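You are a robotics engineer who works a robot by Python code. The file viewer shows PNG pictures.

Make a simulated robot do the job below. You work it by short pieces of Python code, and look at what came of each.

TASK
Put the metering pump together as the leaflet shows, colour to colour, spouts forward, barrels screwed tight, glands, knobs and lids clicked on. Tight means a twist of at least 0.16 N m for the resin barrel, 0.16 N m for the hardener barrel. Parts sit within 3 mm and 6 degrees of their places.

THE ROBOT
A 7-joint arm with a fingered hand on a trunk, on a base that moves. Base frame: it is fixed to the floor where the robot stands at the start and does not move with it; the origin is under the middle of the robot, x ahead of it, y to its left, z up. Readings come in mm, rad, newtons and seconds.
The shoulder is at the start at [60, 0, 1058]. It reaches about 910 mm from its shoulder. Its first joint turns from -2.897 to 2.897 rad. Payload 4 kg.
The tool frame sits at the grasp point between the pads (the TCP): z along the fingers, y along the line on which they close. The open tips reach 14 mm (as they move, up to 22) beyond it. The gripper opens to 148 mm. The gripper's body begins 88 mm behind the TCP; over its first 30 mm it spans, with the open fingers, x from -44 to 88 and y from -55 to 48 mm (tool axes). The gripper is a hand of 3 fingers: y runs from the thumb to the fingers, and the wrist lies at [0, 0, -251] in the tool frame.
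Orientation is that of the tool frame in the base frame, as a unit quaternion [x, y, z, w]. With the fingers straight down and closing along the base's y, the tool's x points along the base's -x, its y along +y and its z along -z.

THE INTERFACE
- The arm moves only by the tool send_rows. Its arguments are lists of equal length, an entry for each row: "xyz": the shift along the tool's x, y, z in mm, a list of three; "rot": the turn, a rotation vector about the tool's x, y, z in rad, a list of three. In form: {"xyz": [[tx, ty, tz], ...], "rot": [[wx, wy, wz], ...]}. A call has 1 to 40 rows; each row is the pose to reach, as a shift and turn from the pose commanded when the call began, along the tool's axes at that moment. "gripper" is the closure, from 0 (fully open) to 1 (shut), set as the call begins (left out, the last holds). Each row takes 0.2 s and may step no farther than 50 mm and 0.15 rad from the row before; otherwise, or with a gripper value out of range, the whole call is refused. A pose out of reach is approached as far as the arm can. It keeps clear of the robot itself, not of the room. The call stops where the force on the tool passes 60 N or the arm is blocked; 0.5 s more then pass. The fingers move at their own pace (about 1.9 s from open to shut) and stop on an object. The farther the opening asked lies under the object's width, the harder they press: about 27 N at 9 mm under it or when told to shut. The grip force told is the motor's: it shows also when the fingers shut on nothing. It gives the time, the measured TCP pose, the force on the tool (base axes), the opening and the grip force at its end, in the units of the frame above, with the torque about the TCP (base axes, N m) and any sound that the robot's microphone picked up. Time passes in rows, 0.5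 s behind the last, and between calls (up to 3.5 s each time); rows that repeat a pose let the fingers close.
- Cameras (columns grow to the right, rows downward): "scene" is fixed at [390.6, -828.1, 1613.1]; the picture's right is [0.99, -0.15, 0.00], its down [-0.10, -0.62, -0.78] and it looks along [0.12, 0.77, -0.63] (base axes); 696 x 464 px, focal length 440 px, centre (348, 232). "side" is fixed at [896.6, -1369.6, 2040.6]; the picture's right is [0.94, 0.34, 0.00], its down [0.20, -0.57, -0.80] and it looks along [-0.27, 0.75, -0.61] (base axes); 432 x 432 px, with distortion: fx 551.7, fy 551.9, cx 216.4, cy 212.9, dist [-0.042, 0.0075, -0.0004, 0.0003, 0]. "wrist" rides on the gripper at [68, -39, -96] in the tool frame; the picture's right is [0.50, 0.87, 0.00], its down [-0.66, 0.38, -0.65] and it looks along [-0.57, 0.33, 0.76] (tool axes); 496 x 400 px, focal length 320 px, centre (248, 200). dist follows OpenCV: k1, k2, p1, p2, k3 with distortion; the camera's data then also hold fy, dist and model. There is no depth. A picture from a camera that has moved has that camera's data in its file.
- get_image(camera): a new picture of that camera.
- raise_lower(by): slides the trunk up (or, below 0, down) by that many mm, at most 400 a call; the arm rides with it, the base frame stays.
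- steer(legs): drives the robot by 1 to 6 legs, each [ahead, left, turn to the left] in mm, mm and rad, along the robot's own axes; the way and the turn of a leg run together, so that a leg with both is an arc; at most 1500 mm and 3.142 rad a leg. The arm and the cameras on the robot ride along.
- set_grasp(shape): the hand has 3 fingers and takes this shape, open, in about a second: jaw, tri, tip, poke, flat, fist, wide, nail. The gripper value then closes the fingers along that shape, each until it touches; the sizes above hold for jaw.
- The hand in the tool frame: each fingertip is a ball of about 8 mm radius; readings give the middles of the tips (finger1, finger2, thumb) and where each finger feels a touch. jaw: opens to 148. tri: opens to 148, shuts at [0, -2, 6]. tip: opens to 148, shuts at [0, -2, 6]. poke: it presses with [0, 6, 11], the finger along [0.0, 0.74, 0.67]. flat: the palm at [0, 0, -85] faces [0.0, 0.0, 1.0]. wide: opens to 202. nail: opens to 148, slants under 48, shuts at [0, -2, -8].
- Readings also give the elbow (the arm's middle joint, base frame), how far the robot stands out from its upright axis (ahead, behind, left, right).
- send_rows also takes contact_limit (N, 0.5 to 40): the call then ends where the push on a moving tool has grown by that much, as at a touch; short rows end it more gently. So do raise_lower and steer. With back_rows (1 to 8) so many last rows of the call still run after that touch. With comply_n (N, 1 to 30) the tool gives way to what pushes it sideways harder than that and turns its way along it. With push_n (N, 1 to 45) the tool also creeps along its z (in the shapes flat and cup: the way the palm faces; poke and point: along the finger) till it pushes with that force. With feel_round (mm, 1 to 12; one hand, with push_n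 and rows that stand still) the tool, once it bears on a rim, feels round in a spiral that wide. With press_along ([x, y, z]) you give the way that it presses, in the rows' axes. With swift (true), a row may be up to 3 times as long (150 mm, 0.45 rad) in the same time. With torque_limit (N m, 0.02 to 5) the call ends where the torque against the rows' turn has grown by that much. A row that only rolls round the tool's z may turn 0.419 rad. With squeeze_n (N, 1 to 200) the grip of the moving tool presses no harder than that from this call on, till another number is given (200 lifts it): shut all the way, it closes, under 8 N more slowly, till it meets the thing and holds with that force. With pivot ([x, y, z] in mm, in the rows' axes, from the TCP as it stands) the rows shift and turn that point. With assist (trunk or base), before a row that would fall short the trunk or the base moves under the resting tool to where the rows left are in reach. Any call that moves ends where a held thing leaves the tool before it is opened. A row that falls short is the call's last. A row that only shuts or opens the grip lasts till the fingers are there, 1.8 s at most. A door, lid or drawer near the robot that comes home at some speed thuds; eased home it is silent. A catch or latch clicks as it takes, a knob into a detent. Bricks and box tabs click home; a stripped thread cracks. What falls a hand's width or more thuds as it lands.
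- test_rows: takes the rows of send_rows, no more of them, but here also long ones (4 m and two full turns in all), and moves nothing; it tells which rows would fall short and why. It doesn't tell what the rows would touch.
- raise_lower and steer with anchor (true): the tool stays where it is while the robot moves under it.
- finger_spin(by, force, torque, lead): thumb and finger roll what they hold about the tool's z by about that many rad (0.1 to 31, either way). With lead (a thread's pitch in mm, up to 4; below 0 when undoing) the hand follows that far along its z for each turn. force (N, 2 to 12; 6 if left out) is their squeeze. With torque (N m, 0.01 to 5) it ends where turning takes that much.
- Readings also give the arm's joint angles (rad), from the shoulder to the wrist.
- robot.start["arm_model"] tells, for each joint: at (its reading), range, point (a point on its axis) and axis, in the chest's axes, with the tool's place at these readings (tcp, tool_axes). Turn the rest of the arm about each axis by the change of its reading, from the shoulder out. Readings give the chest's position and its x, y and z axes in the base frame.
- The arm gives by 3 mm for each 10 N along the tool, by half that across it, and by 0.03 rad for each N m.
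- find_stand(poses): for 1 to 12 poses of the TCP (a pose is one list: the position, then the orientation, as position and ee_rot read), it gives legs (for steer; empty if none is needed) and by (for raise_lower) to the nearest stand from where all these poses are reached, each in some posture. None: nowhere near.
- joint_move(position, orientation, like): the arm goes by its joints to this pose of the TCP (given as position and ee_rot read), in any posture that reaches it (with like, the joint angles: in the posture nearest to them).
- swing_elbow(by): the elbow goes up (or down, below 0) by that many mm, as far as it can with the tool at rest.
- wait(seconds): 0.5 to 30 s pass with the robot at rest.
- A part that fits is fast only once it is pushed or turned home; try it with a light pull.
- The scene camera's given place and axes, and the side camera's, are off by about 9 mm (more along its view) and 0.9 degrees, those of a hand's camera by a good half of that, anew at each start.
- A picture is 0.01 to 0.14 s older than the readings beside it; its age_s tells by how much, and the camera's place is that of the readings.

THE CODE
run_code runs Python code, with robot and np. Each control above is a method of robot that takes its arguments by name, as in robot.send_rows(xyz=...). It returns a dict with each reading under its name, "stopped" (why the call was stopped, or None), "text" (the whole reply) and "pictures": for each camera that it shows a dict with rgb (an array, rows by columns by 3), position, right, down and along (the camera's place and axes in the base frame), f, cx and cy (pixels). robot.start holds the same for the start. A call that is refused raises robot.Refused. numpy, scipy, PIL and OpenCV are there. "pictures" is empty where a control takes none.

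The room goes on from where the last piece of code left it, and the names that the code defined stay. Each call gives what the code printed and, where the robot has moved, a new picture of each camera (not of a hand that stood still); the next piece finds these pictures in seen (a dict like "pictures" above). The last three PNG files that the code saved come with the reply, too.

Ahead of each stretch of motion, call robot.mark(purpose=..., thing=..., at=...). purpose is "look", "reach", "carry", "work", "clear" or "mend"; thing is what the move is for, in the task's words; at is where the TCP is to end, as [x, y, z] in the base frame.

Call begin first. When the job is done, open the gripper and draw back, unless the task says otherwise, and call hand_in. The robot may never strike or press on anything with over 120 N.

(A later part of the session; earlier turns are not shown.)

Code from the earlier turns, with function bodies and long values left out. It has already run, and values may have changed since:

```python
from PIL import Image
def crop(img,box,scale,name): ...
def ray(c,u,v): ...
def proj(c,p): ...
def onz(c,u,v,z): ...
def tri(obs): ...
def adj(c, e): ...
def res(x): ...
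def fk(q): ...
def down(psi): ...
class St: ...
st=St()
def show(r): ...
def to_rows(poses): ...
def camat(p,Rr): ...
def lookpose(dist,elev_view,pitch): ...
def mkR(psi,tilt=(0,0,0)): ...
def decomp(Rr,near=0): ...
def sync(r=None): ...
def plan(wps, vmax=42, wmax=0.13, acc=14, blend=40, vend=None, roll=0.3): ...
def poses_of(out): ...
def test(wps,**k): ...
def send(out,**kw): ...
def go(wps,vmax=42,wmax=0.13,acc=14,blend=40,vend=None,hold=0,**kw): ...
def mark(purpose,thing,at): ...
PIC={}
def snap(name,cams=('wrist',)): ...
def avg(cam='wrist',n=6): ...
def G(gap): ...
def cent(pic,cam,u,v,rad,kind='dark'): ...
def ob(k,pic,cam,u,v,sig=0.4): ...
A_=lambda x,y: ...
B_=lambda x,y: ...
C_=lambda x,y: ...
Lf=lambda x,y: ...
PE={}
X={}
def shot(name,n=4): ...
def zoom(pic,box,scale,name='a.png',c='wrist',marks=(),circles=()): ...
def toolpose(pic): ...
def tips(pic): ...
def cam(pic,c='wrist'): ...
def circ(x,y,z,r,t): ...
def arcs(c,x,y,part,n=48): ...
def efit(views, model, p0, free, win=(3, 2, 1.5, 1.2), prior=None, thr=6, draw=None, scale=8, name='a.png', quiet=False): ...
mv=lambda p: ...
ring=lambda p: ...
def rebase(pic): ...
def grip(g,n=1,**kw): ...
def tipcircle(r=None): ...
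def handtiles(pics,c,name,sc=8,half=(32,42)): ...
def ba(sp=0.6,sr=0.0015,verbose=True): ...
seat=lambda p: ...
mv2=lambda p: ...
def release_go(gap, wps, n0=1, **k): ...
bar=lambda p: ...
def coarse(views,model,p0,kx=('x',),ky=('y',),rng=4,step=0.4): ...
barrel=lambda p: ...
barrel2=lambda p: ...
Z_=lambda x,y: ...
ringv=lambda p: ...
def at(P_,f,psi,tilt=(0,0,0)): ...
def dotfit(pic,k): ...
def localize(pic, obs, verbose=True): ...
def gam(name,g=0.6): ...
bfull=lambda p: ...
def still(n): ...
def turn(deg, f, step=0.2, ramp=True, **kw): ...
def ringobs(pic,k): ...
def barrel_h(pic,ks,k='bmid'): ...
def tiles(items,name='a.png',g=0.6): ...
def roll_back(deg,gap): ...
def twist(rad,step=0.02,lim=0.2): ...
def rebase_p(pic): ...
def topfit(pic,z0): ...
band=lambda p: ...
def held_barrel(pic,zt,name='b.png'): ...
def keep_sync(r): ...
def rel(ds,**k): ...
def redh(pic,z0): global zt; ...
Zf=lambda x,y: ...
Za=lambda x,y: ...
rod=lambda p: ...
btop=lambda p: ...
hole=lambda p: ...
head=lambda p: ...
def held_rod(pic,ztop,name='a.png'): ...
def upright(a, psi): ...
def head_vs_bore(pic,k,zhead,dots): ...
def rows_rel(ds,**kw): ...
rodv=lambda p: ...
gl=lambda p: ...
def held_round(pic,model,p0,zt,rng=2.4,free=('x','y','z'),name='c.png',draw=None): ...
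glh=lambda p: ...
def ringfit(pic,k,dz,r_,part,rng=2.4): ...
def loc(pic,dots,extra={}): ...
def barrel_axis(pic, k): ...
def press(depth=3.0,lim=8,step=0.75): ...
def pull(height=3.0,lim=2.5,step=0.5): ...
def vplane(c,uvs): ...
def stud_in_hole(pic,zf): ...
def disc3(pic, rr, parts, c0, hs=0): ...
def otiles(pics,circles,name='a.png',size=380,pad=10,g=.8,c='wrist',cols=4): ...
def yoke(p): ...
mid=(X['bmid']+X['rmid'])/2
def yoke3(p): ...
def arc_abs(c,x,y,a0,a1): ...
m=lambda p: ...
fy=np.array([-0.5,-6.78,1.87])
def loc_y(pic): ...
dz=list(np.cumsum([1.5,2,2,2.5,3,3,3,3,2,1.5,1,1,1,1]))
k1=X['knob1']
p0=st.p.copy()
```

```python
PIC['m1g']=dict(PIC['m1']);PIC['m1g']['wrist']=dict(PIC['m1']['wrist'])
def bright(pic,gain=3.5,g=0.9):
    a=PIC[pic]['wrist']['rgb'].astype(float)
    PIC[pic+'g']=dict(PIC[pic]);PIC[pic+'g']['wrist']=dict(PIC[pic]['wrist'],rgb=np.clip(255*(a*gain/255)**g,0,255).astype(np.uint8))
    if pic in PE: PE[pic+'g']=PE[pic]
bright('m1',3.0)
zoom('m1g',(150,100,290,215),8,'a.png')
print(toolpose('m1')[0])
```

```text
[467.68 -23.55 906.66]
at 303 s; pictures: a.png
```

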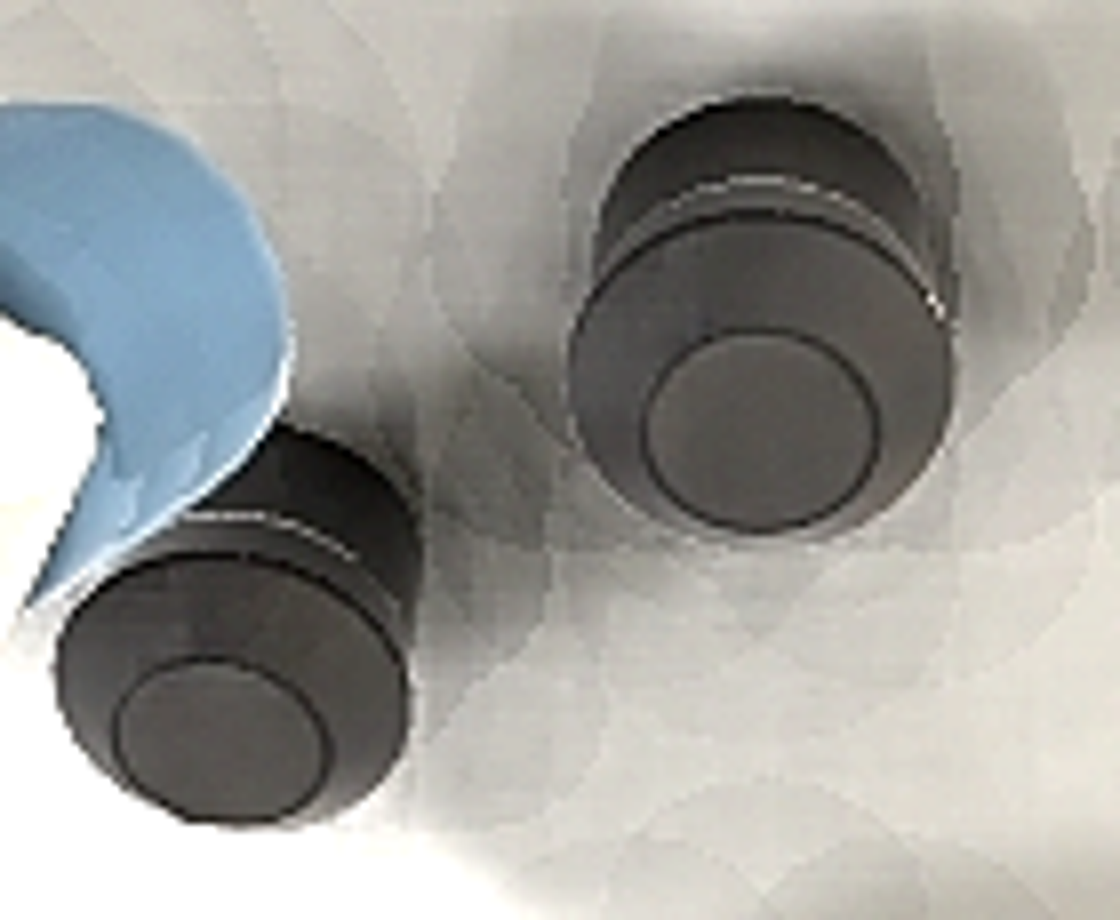

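```python
def knobs(p):
    o=[]
    for x,y,n in ((p['x'],p['y'],(-70,70)),(p['x2'],p['y2'],(10,70))):
        o+= [(x,y,p['z'],p['r0'],n),(x,y,p['z']+p['h1'],p['r1'],(-60,60) if n[0]<0 else (-5,60)),(x,y,p['z']+p['h2'],p['r1'],'all'),(x,y,p['z']+p['h3'],p['r3'],'all')]
    return o
c=cam('m1');o=np.array([150,100])
for z in (881,883,885): print(z,onz(c,*(np.array([761,431])/8+o),z),onz(c,*(np.array([222,741])/8+o),z))
for z in (876,878): print(z,onz(c,*(np.array([761,380])/8+o),z),onz(c,*(np.array([232,688])/8+o),z))
print(onz(c,*(np.array([761,97])/8+o),860))
a=onz(c,*(np.array([761,380])/8+o),877);b=onz(c,*(np.array([232,688])/8+o),877)
qk=efit(['m1g'],knobs,dict(x=a[0],y=a[1],x2=b[0],y2=b[1],z=859.5,r0=10.7,h1=13,r1=11.2,h2=17.5,h3=23,r3=6.6),['x','y','x2','y2','r0','h1','r1','h2','h3','r3'],win=(2.5,2,1.5,1.2),name='a.png')
```

```text
881 [467.46 -24.06 881.  ] [483.58 -63.6  881.  ]
883 [466.21 -23.78 883.  ] [482.09 -62.71 883.  ]
885 [464.97 -23.49 885.  ] [480.59 -61.82 885.  ]
876 [467.02 -23.99 876.  ] [483.1 -63.6 876. ]
878 [465.83 -23.72 878.  ] [481.67 -62.74 878.  ]
[456.48 -21.84 860.  ]
{'x': 467.38, 'y': -24.0, 'x2': 483.57, 'y2': -63.63, 'r0': 10.82, 'h1': 12.67, 'r1': 11.88, 'h2': 16.8, 'h3': 22.51, 'r3': 6.95} n 236 med 0.22
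at 303 s; pictures: a.png
```

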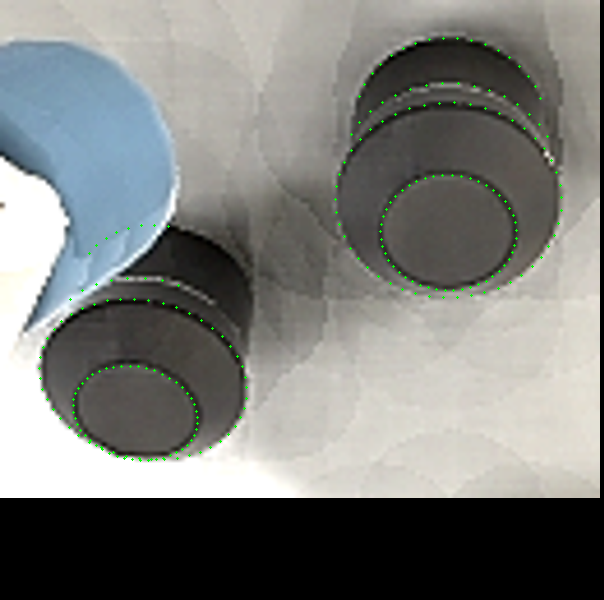

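```python
rebase_p('m1')
r=go([([qk['x'],qk['y'],879.8],)],acc=7,vend=3,gripper=G(42))
r=grip(G(10),squeeze_n=20)
shot('m2');bright('m2',3.0)
def knobm(p):
    x,y,z=p['x'],p['y'],p['z']  # z = bottom
    return [(x,y,z,10.82,(-45,45)),(x,y,z+12.67,11.88,(-35,35)),(x,y,z+16.8,11.88,(-40,40)),(x,y,z+22.5,6.95,'all')]
t,fk=held_round('m2g',knobm,{},-20.3)
```

```text
t 304.0 stop None pos [466.7, -23.1, 881.6] F [-0.1, -0.4, 0.4] T [-0.01, -0.02, -0.02] gap 42.3 ff 0.0
   q [-0.08, 0.239, 0.374, 2.32, -0.154, 0.604, -0.264] tips [[24.3, 13.7, 5.2], [-24.2, 13.6, 5.6], [-0.3, -28.3, 6.4]]
    {"joints allow a turn about the tool's z of": [4.538, -3.665]}
t 305.3 stop None pos [466.7, -23.0, 881.6] F [0.0, 0.1, -0.1] T [0.03, 0.0, 0.0] gap 23.0 ff 19.9
   q [-0.08, 0.239, 0.374, 2.32, -0.152, 0.604, -0.264] tips [[13.7, 8.0, 4.5], [-14.9, 7.6, 3.7], [-0.3, -16.3, 3.5]]
    {'mean force': [-0.2, 0.09, 0.02], 'touch': [[10.7, 7.0, 3.2], [-10.4, 6.4, 4.5], [0.0, -11.3, 4.3]], "joints allow a turn about the tool's z of": [4.538, -3.665]}
m2g held top in tool [-0.48  0.76 18.57] world [467.87 -23.4  863.67]
at 305 s; pictures: scene, wrist, side, c.png
```

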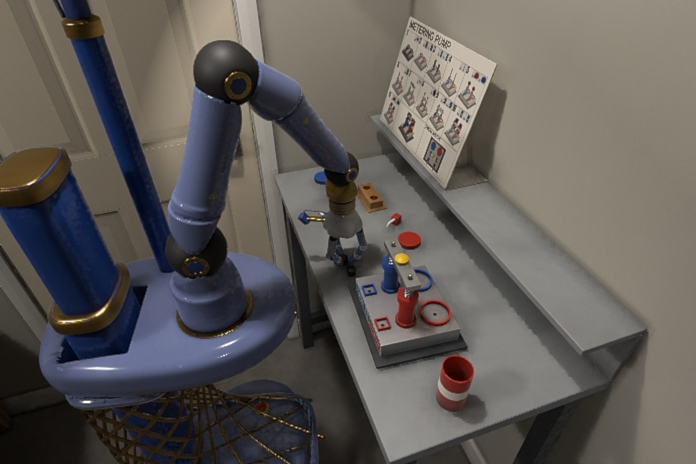

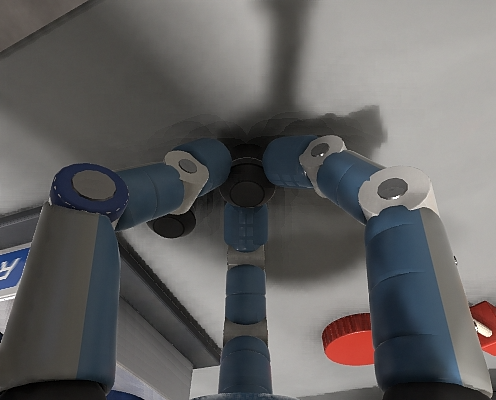

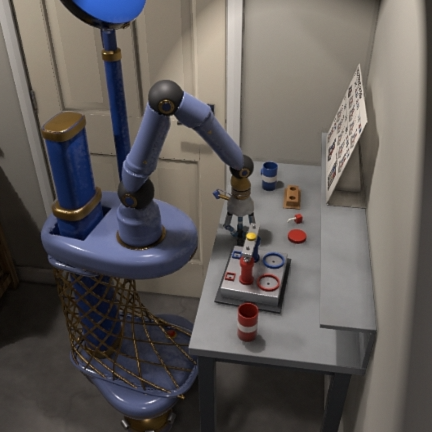

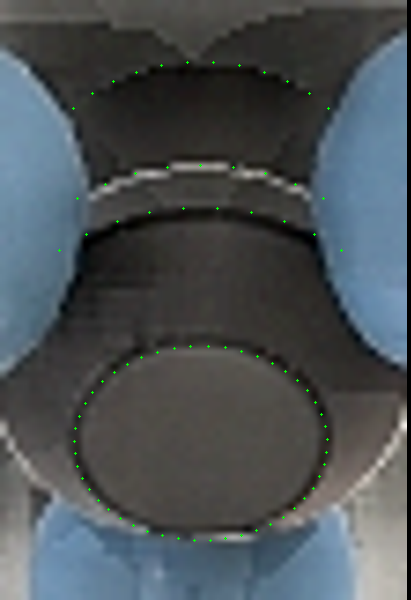

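```python
fk=np.array([-0.3,0.6,18.5])
B=X['bmid']
mark('carry','knob',[B[0],B[1],1046.5])
rebase_p('m2'); st.p=(st.p+np.array(st.last['position']))/2
psK=-48
hov=at([B[0],B[1],1044.5],fk,psK)
p0=st.p.copy()
r=go([(p0+[0,0,60],st.psi),([490,-60,1080],-45),(hov[0]+[0,0,22],psK),hov],vend=4,blend=[30,60,14])
shot('m3');bright('m3',2.0)
Image.fromarray(PIC['m3']['wrist']['rgb']).resize((992,800),Image.BICUBIC).save('a.png')
print({k:proj(cam('m3'),X[k]).round(1) for k in ['bsq','rsq','bbig','rbig']})
```

```text
t 308.1 stop None pos [553.5, -166.2, 1063.0] F [0.4, 0.6, -0.3] T [0.01, 0.01, -0.02] gap 23.0 ff 19.8
   q [0.175, 0.08, 0.162, 1.843, -0.017, 1.216, -0.74] tips [[13.7, 8.0, 4.5], [-14.9, 7.6, 3.7], [-0.3, -16.3, 3.5]]
    {'touch': [[9.8, 5.6, 2.6], [-11.2, 6.6, 3.8], [-0.5, -11.4, 4.0]], "joints allow a turn about the tool's z of": [3.665, -2.269]}
{'bsq': array([221.4,  -0.5]), 'rsq': array([111.1,  59. ]), 'bbig': array([279.1, 131.6]), 'rbig': array([187.6, 167.5])}
at 308 s; pictures: scene, wrist, side, a.png
```

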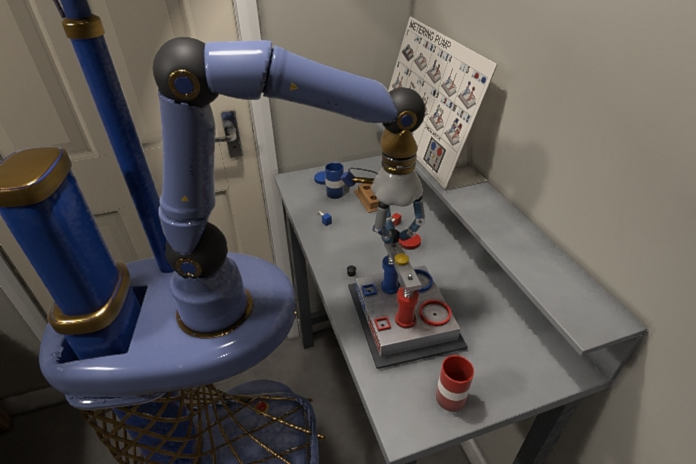

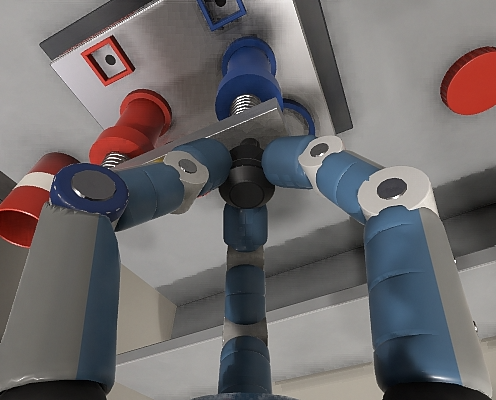

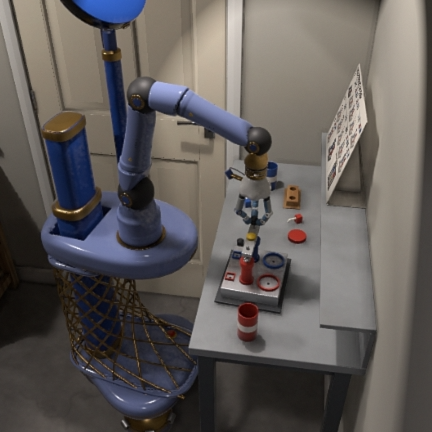

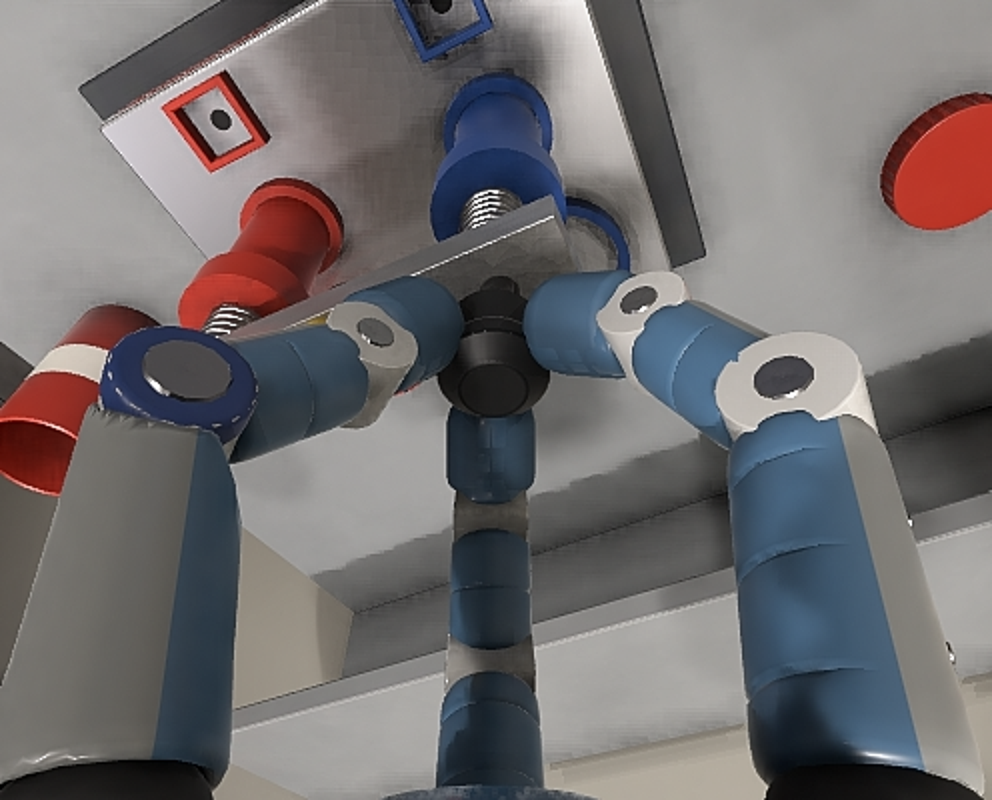

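```python
X['bgt']=np.r_[X['bmid'][:2],985.3];X['rgt']=np.r_[X['rmid'][:2],985.3]
def glandfit(pic,k,part=(-80,80)):
    x,y,z=X[k];m=lambda p:[(p['x'],p['y'],z,20.45,part)]
    q=coarse([pic],m,dict(x=x,y=y),rng=2.4);q=efit([pic],m,q,['x','y'],win=(1.5,1.2),draw=False,quiet=True);return proj(cam(pic),[q['x'],q['y'],z])
loc('m3',['rsq'],{'bgt':glandfit('m3','bgt',(-100,100)),'rgt':glandfit('m3','rgt',(-100,60))})
bright('m3',2.0)
t,f=held_round('m3g',knobm,{},-18.5)
zoom('m3g',(205,85,300,215),8,'a.png',circles=[(*B[:2],1028.3,5.0),(*B[:2],1028.3,4.0),(*B[:2],985.3,20.45)])
print(B-t)
```

```text
m3 PE [ 0.7  -0.69  0.56  2.05  0.09 -1.66] res [-0.35  0.08 -0.01  0.06  0.38 -0.21] tool [ 553.28 -165.65 1062.28]
m3g held top in tool [-0.63  0.76 18.03] world [ 554.18 -165.68 1044.25]
[   0.08    0.97 -135.37]
at 308 s; pictures: c.png, a.png
```

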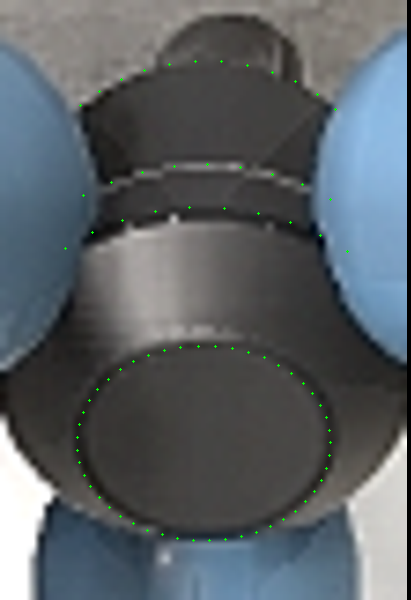

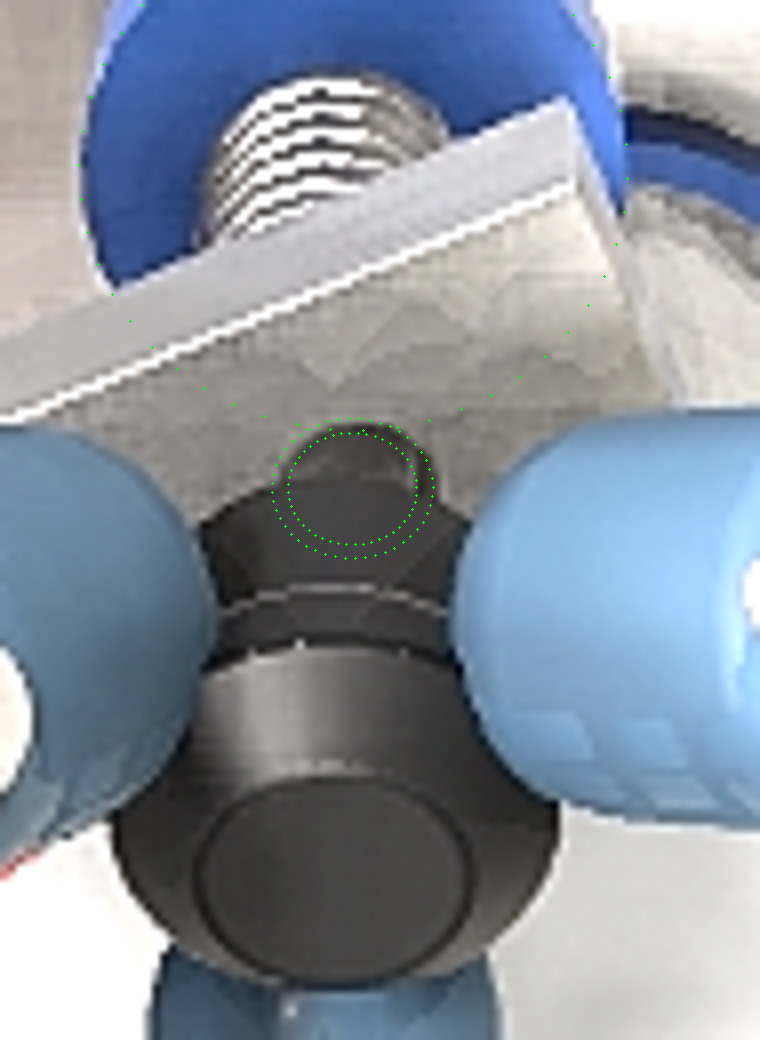

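```python
dz=list(np.cumsum([2,2,2,2,1.5,1.5,1.5,1.5,1,1,1,1]))
r=rows_rel([[0.1,1.0,-z] for z in dz],contact_limit=4)
print(r['text'][:300])
```

```text
t 311.2 stop stopped in row 12: the force on the tool changed by as much as was asked; the commanded pose now lies on the row's line, as far along as the tool got pos [553.2, -163.8, 1046.3] F [0.4, -0.3, 0.4] T [-0.03, 0.04, 0.04] gap 23.1 ff 19.8
   q [0.171, 0.094, 0.164, 1.881, -0.019, 1.166, -0.733] tips [[13.7, 8.0, 4.5], [-14.9, 7.6, 3.7], [-0.3, -16.3, 3.5]]
    {'touch': [[9.2, 5.6, 2.6], [-10.7, 6.1, 3.8], [-0.2, -10.5, 2.8]], "joints allow a turn about the tool's z of": [3.665, -2.269], 'heard': 'snap', 'stopped in row 12': "the force on the tool changed by as much as was asked; the commanded pose now lies on the row's line, as far along as the tool got"}
time_s: 311.2
position: [553.2, -163.8, 1046.3]
ee_rot: [0.407, 0.914, -0.001, 0.001]
ft_force: [0.4, -0.3, 0.4]
torque: [-0.03, 0.04, 0.04]
finger_gap: 23.1
finger_force: 19.8
shape: jaw
fingertips: [[13.7, 8.0, 4.5], [-14.9, 7.6, 3.7], [-0.3, -16.3, 3.5]]
touch: [[9.2, 5.6, 2.6], [-10.7, 6.1, 3.8]
at 311 s; pictures: scene, wrist, side
```

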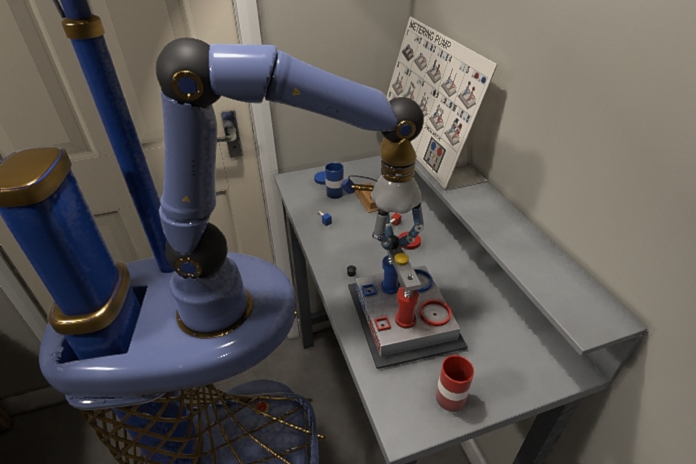

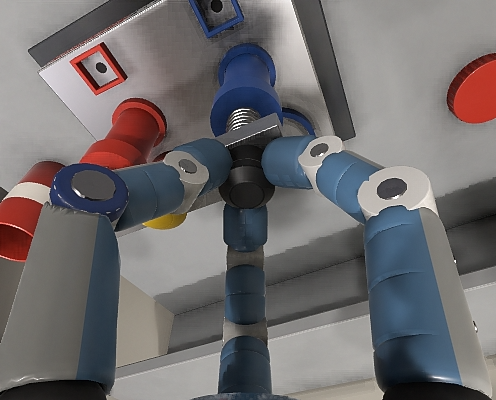

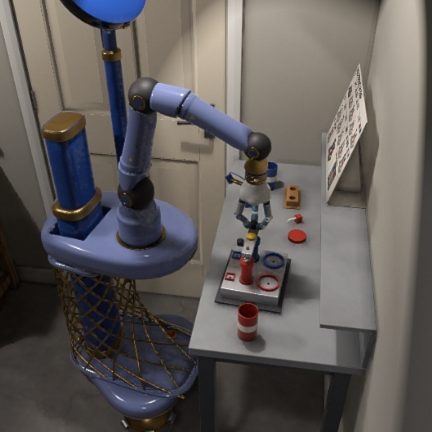

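```python
shot('m4')
mark('work','knob',st.p+[0,0,2])
r=pull(3.5,2.5)
shot('m5')
im=np.concatenate([PIC['m4']['wrist']['rgb'][60:230,160:330],PIC['m5']['wrist']['rgb'][60:230,160:330]],1)
Image.fromarray((255*(im/255.)**.7).astype(np.uint8)).resize((im.shape[1]*4,im.shape[0]*4),Image.BICUBIC).save('b.png')
```

```text
t 312.9 stop None pos [553.7, -163.0, 1048.8] F [-0.8, -0.5, -1.5] T [0.0, 0.0, 0.01] gap 23.1 ff 20.2
   q [0.171, 0.091, 0.164, 1.874, -0.019, 1.176, -0.733] tips [[13.7, 8.0, 4.5], [-14.9, 7.6, 3.7], [-0.3, -16.3, 3.5]]
    {'touch': [[10.4, 6.0, 2.9], [-11.3, 5.5, 3.4], [0.1, -11.4, 2.7]], "joints allow a turn about the tool's z of": [3.665, -2.269]}
  pull went 2.5
at 313 s; pictures: scene, wrist, side, b.png
```

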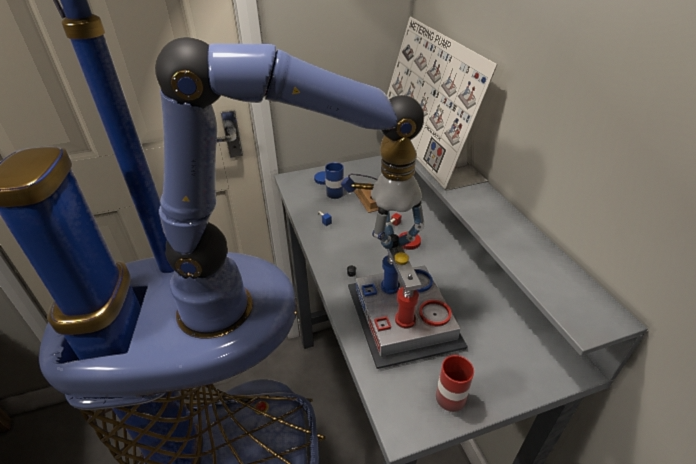

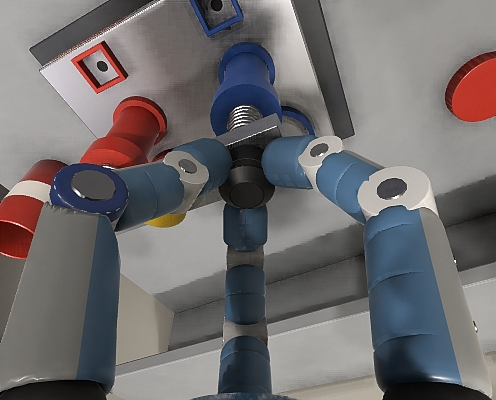

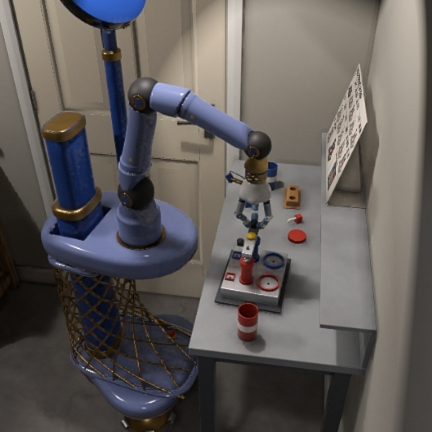

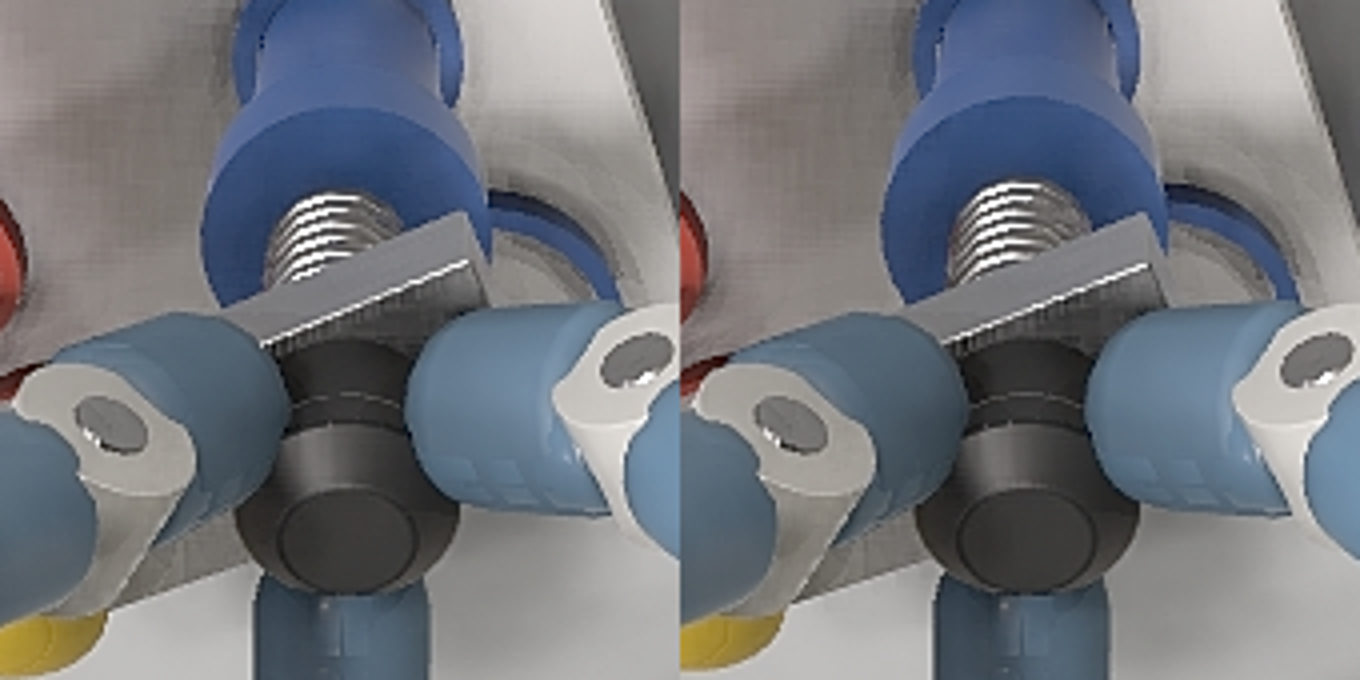

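```python
r=press(4.5,4,0.9)
c=cam('m3')
e1=onz(c,585/2,0,908.9);e2=onz(c,668/2,265/2,908.9);e3=onz(c,101/2,125/2,908.9);e4=onz(c,310/2,3/2,908.9)
print(e1,e2,e3,e4)
u=np.array([np.cos(np.radians(6.8)),np.sin(np.radians(6.8))]);v=np.array([-u[1],u[0]])
k2=np.array([482.2,-62.8])
for n,e in (('e1',e1),('e2',e2),('e3',e3),('e4',e4),('k2',k2),('bsq',X['bsq']),('rsq',X['rsq']),('bmid',X['bmid']),('bbig',X['bbig']),('plateL',onz(c,706/2,255/2,870))): print(n,round(e[:2]@u,1),round(e[:2]@v,1))
```

```text
t 314.1 stop None pos [552.3, -164.1, 1046.3] F [-0.3, -0.6, 2.5] T [-0.04, -0.03, 0.01] gap 23.3 ff 19.9
   q [0.169, 0.093, 0.164, 1.883, -0.019, 1.164, -0.731] tips [[13.7, 8.0, 4.5], [-14.9, 7.6, 3.7], [-0.3, -16.3, 3.5]]
    {'touch': [[10.1, 5.7, 2.6], [-10.6, 6.3, 3.7], [0.3, -11.0, 3.4]], "joints allow a turn about the tool's z of": [3.665, -2.269]}
  press went 2.5
[ 520.95 -123.22  908.9 ] [ 631.98 -109.41  908.9 ] [ 505.75 -311.31  908.9 ] [ 493.42 -214.24  908.9 ]
e1 502.7 -184.0
e2 614.6 -183.5
e3 465.3 -369.0
e4 464.6 -271.2
k2 471.4 -119.5
bsq 482.8 -229.5
rsq 482.9 -325.4
bmid 530.9 -229.2
bbig 594.7 -229.1
plateL 641.0 -162.6
at 314 s; pictures: scene, wrist, side
```

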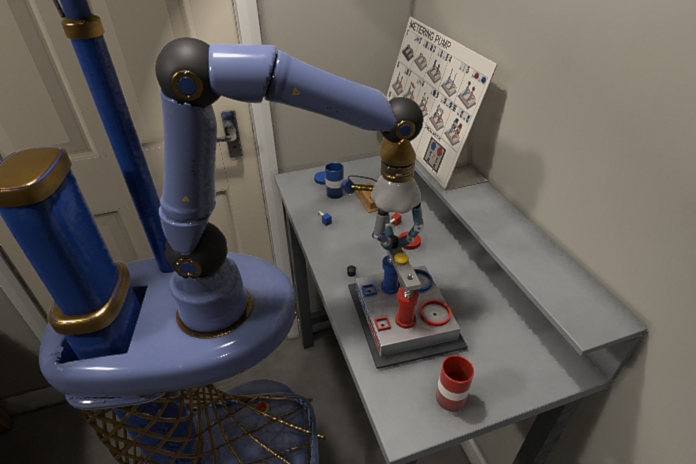

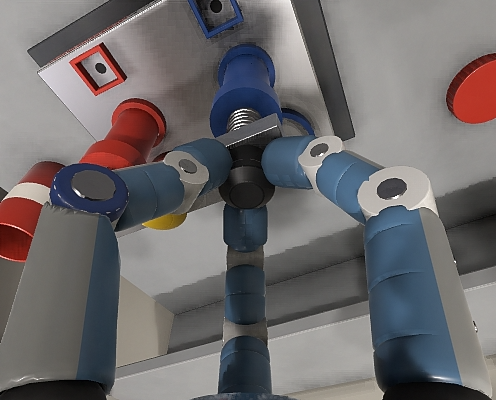

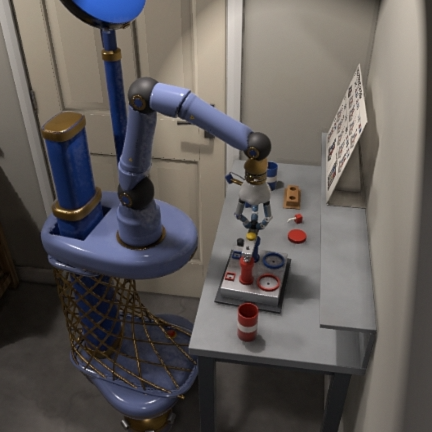

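```python
mark('clear','knob',st.p+[0,0,30])
r=grip(G(42))
p0=st.p.copy()
mark('reach','knob',[k2[0],k2[1],880])
r=go([(p0+[0,0,36],st.psi),([k2[0]+12,k2[1]-12,1080],-42),([k2[0],k2[1],970],-34),([k2[0],k2[1],905],-34)],vend=6,blend=[18,60,30])
shot('n1');bright('n1',2.5)
def knobf(p):
    x,y,z=p['x'],p['y'],p['z']
    return [(x,y,z,10.82,(-65,65)),(x,y,z+12.67,11.88,(-55,55)),(x,y,z+16.8,11.88,'all'),(x,y,z+22.5,6.95,'all')]
q=coarse(['n1g'],knobf,dict(x=k2[0],y=k2[1],z=859.7),rng=3.6)
qk2=efit(['n1g'],knobf,q,['x','y','z'],win=(2,1.5,1.2),name='a.png',prior={'z':1.0})
print(toolpose('n1')[0])
```

```text
t 315.6 stop None pos [552.0, -164.0, 1045.3] F [0.2, 0.3, 0.0] T [-0.04, 0.04, 0.01] gap 41.6 ff 0.1
   q [0.169, 0.094, 0.164, 1.885, -0.019, 1.162, -0.731] tips [[25.5, 13.6, 5.9], [-23.6, 14.2, 5.9], [-0.4, -28.5, 6.2]]
    {'mean force': [-0.13, -0.05, 1.32], "joints allow a turn about the tool's z of": [3.665, -2.269]}
t 318.3 stop None pos [480.7, -63.8, 904.8] F [-0.8, -0.1, 0.3] T [0.01, -0.02, 0.02] gap 41.6 ff 0.1
   q [-0.016, 0.171, 0.302, 2.306, -0.089, 0.672, -0.588] tips [[25.5, 13.6, 5.9], [-25.1, 13.6, 5.3], [-0.1, -29.0, 6.6]]
    {"joints allow a turn about the tool's z of": [3.665, -3.491]}
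{'x': 483.04, 'y': -62.16, 'z': 859.84} n 118 med 0.22
[481.87 -62.37 904.07]
at 318 s; pictures: scene, wrist, side, a.png
```

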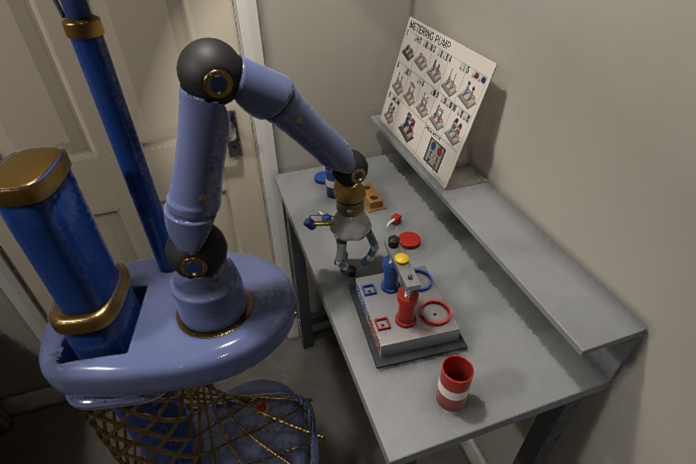

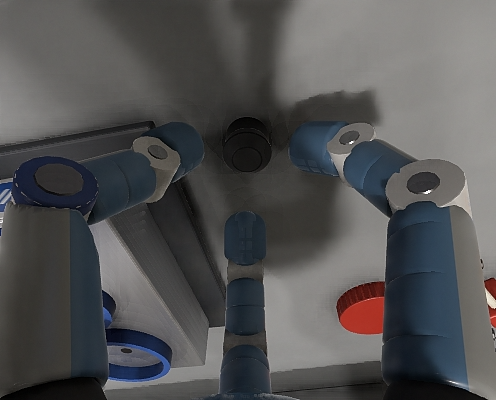

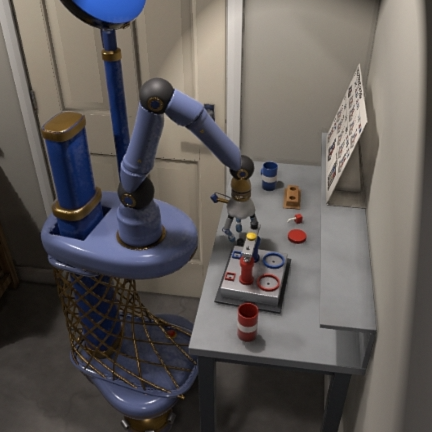

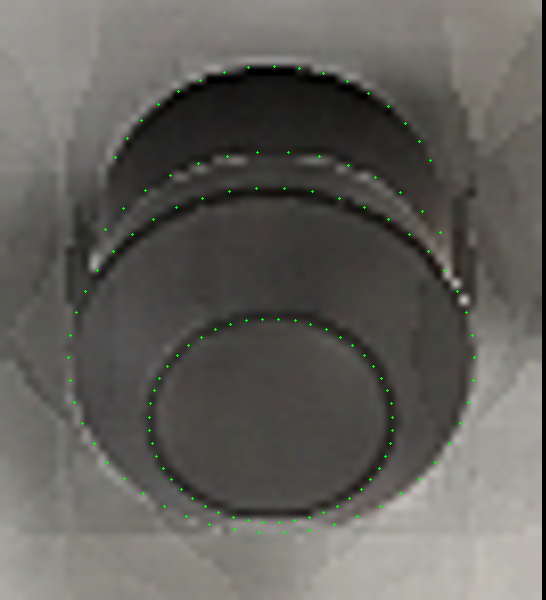

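```python
rebase_p('n1')
r=go([([qk2['x'],qk2['y'],879.2],)],acc=7,vend=3)
r=grip(G(10),squeeze_n=20)
shot('n2');bright('n2',3.0)
t,fk=held_round('n2g',knobm,{},-18.5)
```

```text
t 319.4 stop None pos [483.1, -62.1, 879.3] F [-1.0, 0.4, 0.1] T [0.03, 0.0, -0.02] gap 41.6 ff 0.1
   q [-0.033, 0.241, 0.288, 2.318, -0.129, 0.592, -0.552] tips [[25.5, 13.6, 5.9], [-25.1, 13.6, 5.3], [-0.1, -29.0, 6.6]]
    {"joints allow a turn about the tool's z of": [4.712, -3.316]}
t 320.5 stop None pos [483.0, -62.1, 879.5] F [-0.8, 0.0, -0.5] T [-0.02, -0.01, 0.01] gap 19.7 ff 14.0
   q [-0.033, 0.241, 0.288, 2.318, -0.129, 0.592, -0.552] tips [[14.3, 7.4, 7.0], [-14.6, 8.1, 4.6], [0.5, -15.6, 5.2]]
    {'mean force': [0.23, -0.1, 0.28], 'touch': [[9.6, 6.3, 5.2], [-9.0, 6.0, 4.0], [-0.2, -11.0, 4.6]], "joints allow a turn about the tool's z of": [4.712, -3.316]}
n2g held top in tool [ 0.66  0.22 16.75] world [483.49 -62.31 862.34]
at 321 s; pictures: scene, wrist, side, c.png
```

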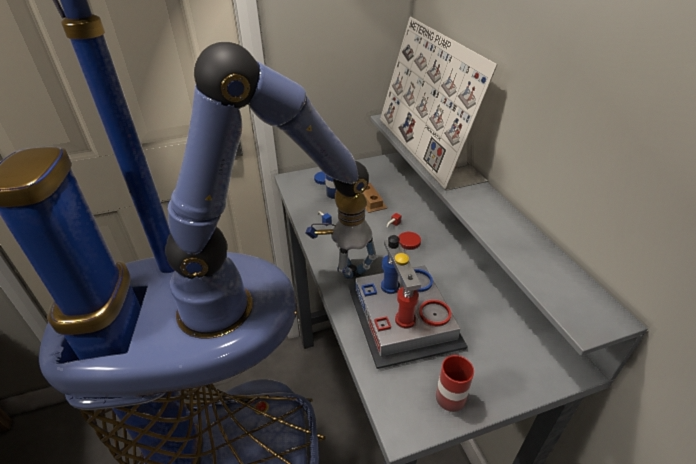

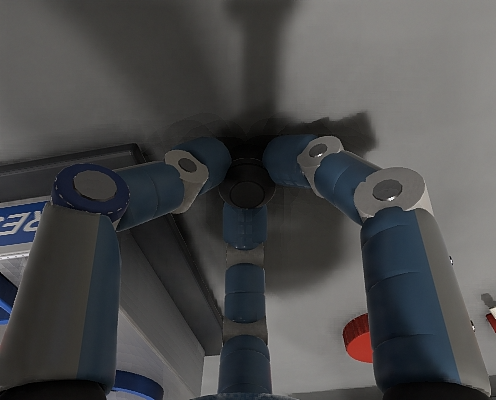

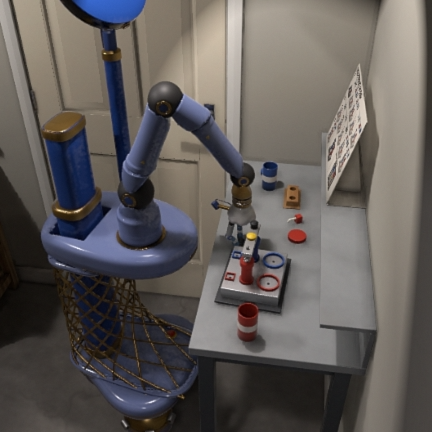

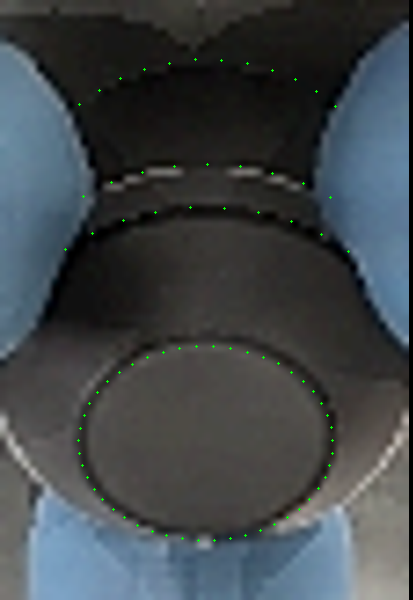

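```python
fk=np.array([0.2,0.4,17.5])
Rd=X['rmid']
mark('carry','knob',[Rd[0],Rd[1],1045.5])
rebase_p('n2'); st.p=(st.p+np.array(st.last['position']))/2
psK=0
hov=at([Rd[0],Rd[1],1044.5],fk,psK)
p0=st.p.copy()
wps=[(p0+[-2,2,70],st.psi),([492,-110,1075],-26),([Rd[0]-40,Rd[1]+6,1088],-4),(hov[0]+[0,0,18],psK),hov]
out=plan(wps,vend=4,blend=[30,60,40,12]);print(out[:,:4].round(0))
r=go(wps,vend=4,blend=[30,60,40,12])
shot('n3');bright('n3',2.0)
Image.fromarray(PIC['n3']['wrist']['rgb']).resize((992,800),Image.BICUBIC).save('a.png')
print({k:proj(cam('n3'),X[k]).round(1) for k in ['bsq','rsq','bbig','rbig']})
```

```text
[[ 483.  -62.  893.  -34.]
 [ 482.  -61.  919.  -34.]
 [ 483.  -66.  959.  -33.]
 [ 485.  -79.  996.  -31.]
 [ 489.  -94. 1033.  -29.]
 [ 494. -120. 1063.  -25.]
 [ 503. -155. 1078.  -19.]
 [ 512. -194. 1083.  -13.]
 [ 522. -232. 1086.   -7.]
 [ 542. -256. 1085.   -2.]
 [ 563. -260. 1078.   -0.]
 [ 566. -260. 1066.    0.]
 [ 566. -260. 1062.    0.]]
t 323.5 stop None pos [565.5, -262.6, 1063.7] F [0.7, -0.6, -0.1] T [-0.01, 0.03, 0.0] gap 20.8 ff 13.8
   q [0.253, 0.157, -0.007, 1.749, 0.002, 1.237, -1.827] tips [[15.6, 8.5, 5.0], [-14.2, 7.7, 4.2], [0.5, -15.6, 5.2]]
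    {'touch': [[10.8, 5.4, 4.1], [-7.8, 5.7, 4.2], [0.4, -10.3, 3.8]], "joints allow a turn about the tool's z of": [4.887, -1.222]}
{'bsq': array([387.6,  57.5]), 'rsq': array([276. ,  -0.7]), 'bbig': array([312.4, 167.7]), 'rbig': array([220.4, 132.8])}
at 323 s; pictures: scene, wrist, side, a.png
```

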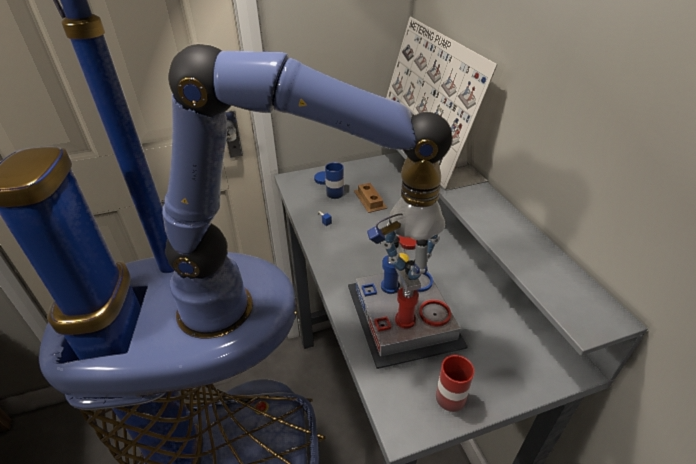

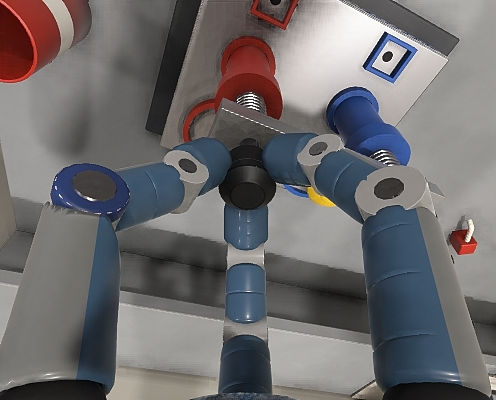

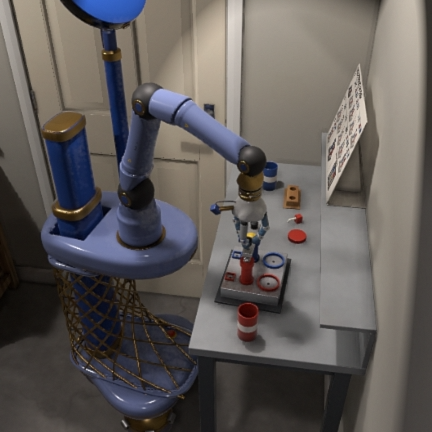

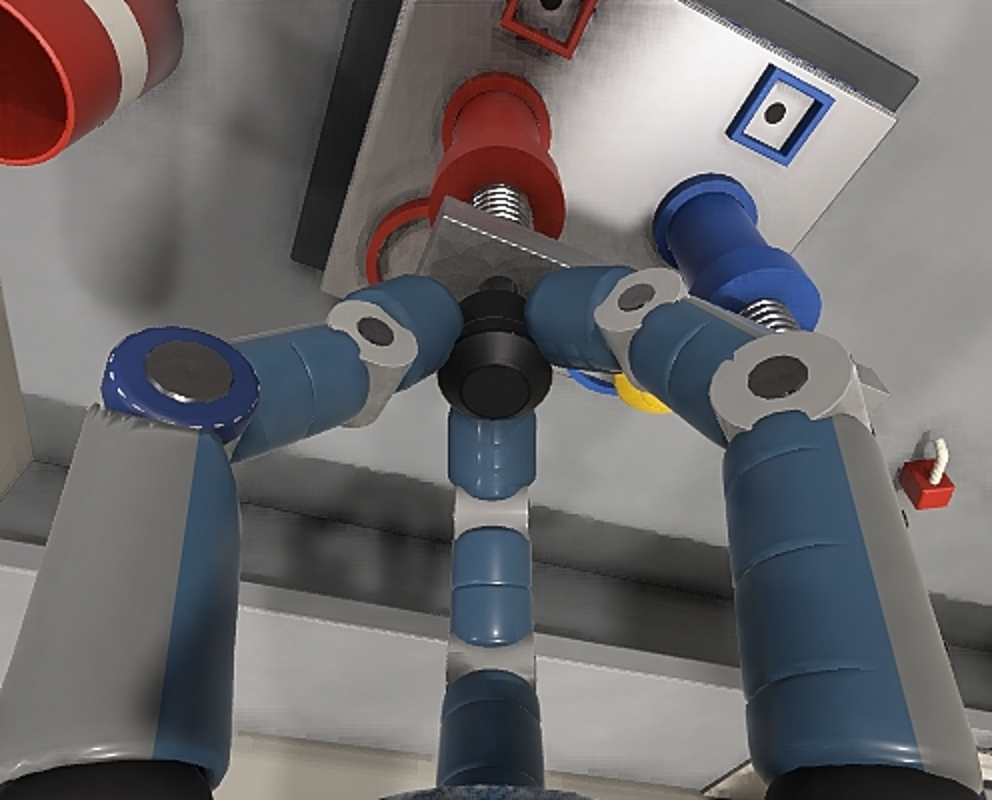

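```python
loc('n3',['bsq'],{'rgt':glandfit('n3','rgt',(-100,100)),'bgt':glandfit('n3','bgt',(-60,100))})
bright('n3',2.0)
t,f=held_round('n3g',knobm,{},-17.5)
zoom('n3g',(205,85,300,215),8,'a.png',circles=[(*Rd[:2],1028.3,5.0),(*Rd[:2],1028.3,4.0),(*Rd[:2],985.3,20.45)])
print(Rd-t)
```

```text
n3 PE [ 0.35 -0.14  0.31 -1.03 -0.97  1.48] res [ 0.    0.12  0.19 -0.03 -0.16 -0.08] tool [ 566.18 -261.11 1062.43]
n3g held top in tool [-0.08  0.76 16.95] world [ 566.23 -260.35 1045.48]
[  -0.55    0.56 -136.58]
at 323 s; pictures: c.png, a.png
```

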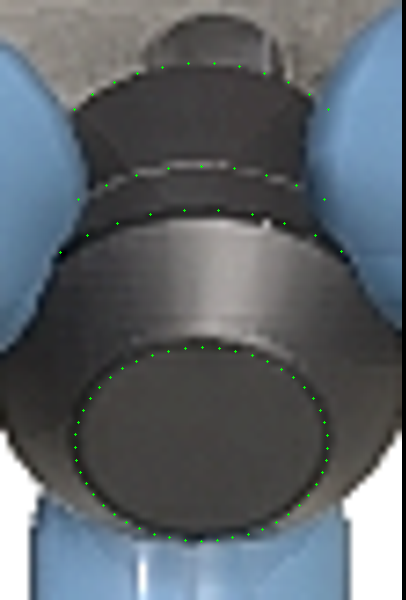

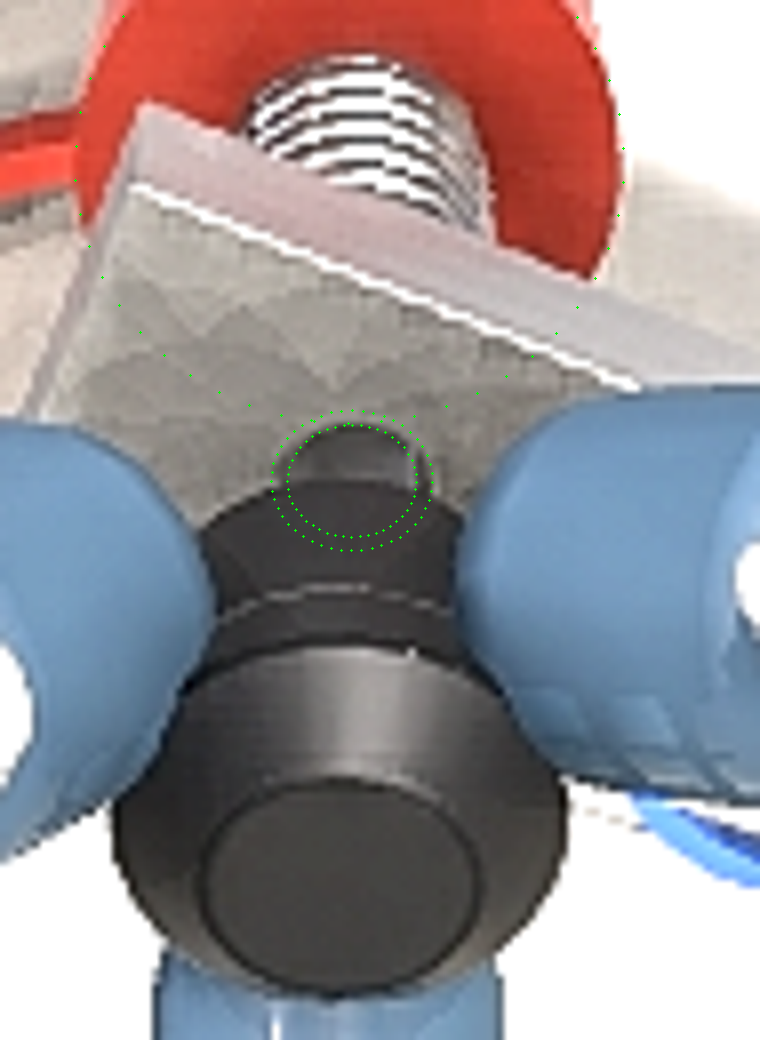

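```python
dz=list(np.cumsum([2,2,2,2,2,1.5,1.5,1.5,1,1,1,1,1]))
r=rows_rel([[-0.4,0.6,-z] for z in dz],contact_limit=4)
shot('n4')
```

```text
t 326.6 stop None pos [563.4, -261.8, 1043.9] F [0.5, 0.0, 2.7] T [-0.03, 0.02, 0.07] gap 21.0 ff 19.9
   q [0.253, 0.168, -0.005, 1.796, 0.0, 1.178, -1.826] tips [[14.3, 8.6, 4.8], [-13.7, 7.2, 3.6], [0.5, -15.6, 5.2]]
    {'touch': [[10.4, 5.0, 4.0], [-10.4, 4.9, 3.8], [0.4, -10.8, 3.8]], "joints allow a turn about the tool's z of": [4.887, -1.222], 'heard': 'snap'}
at 327 s; pictures: scene, wrist, side
```

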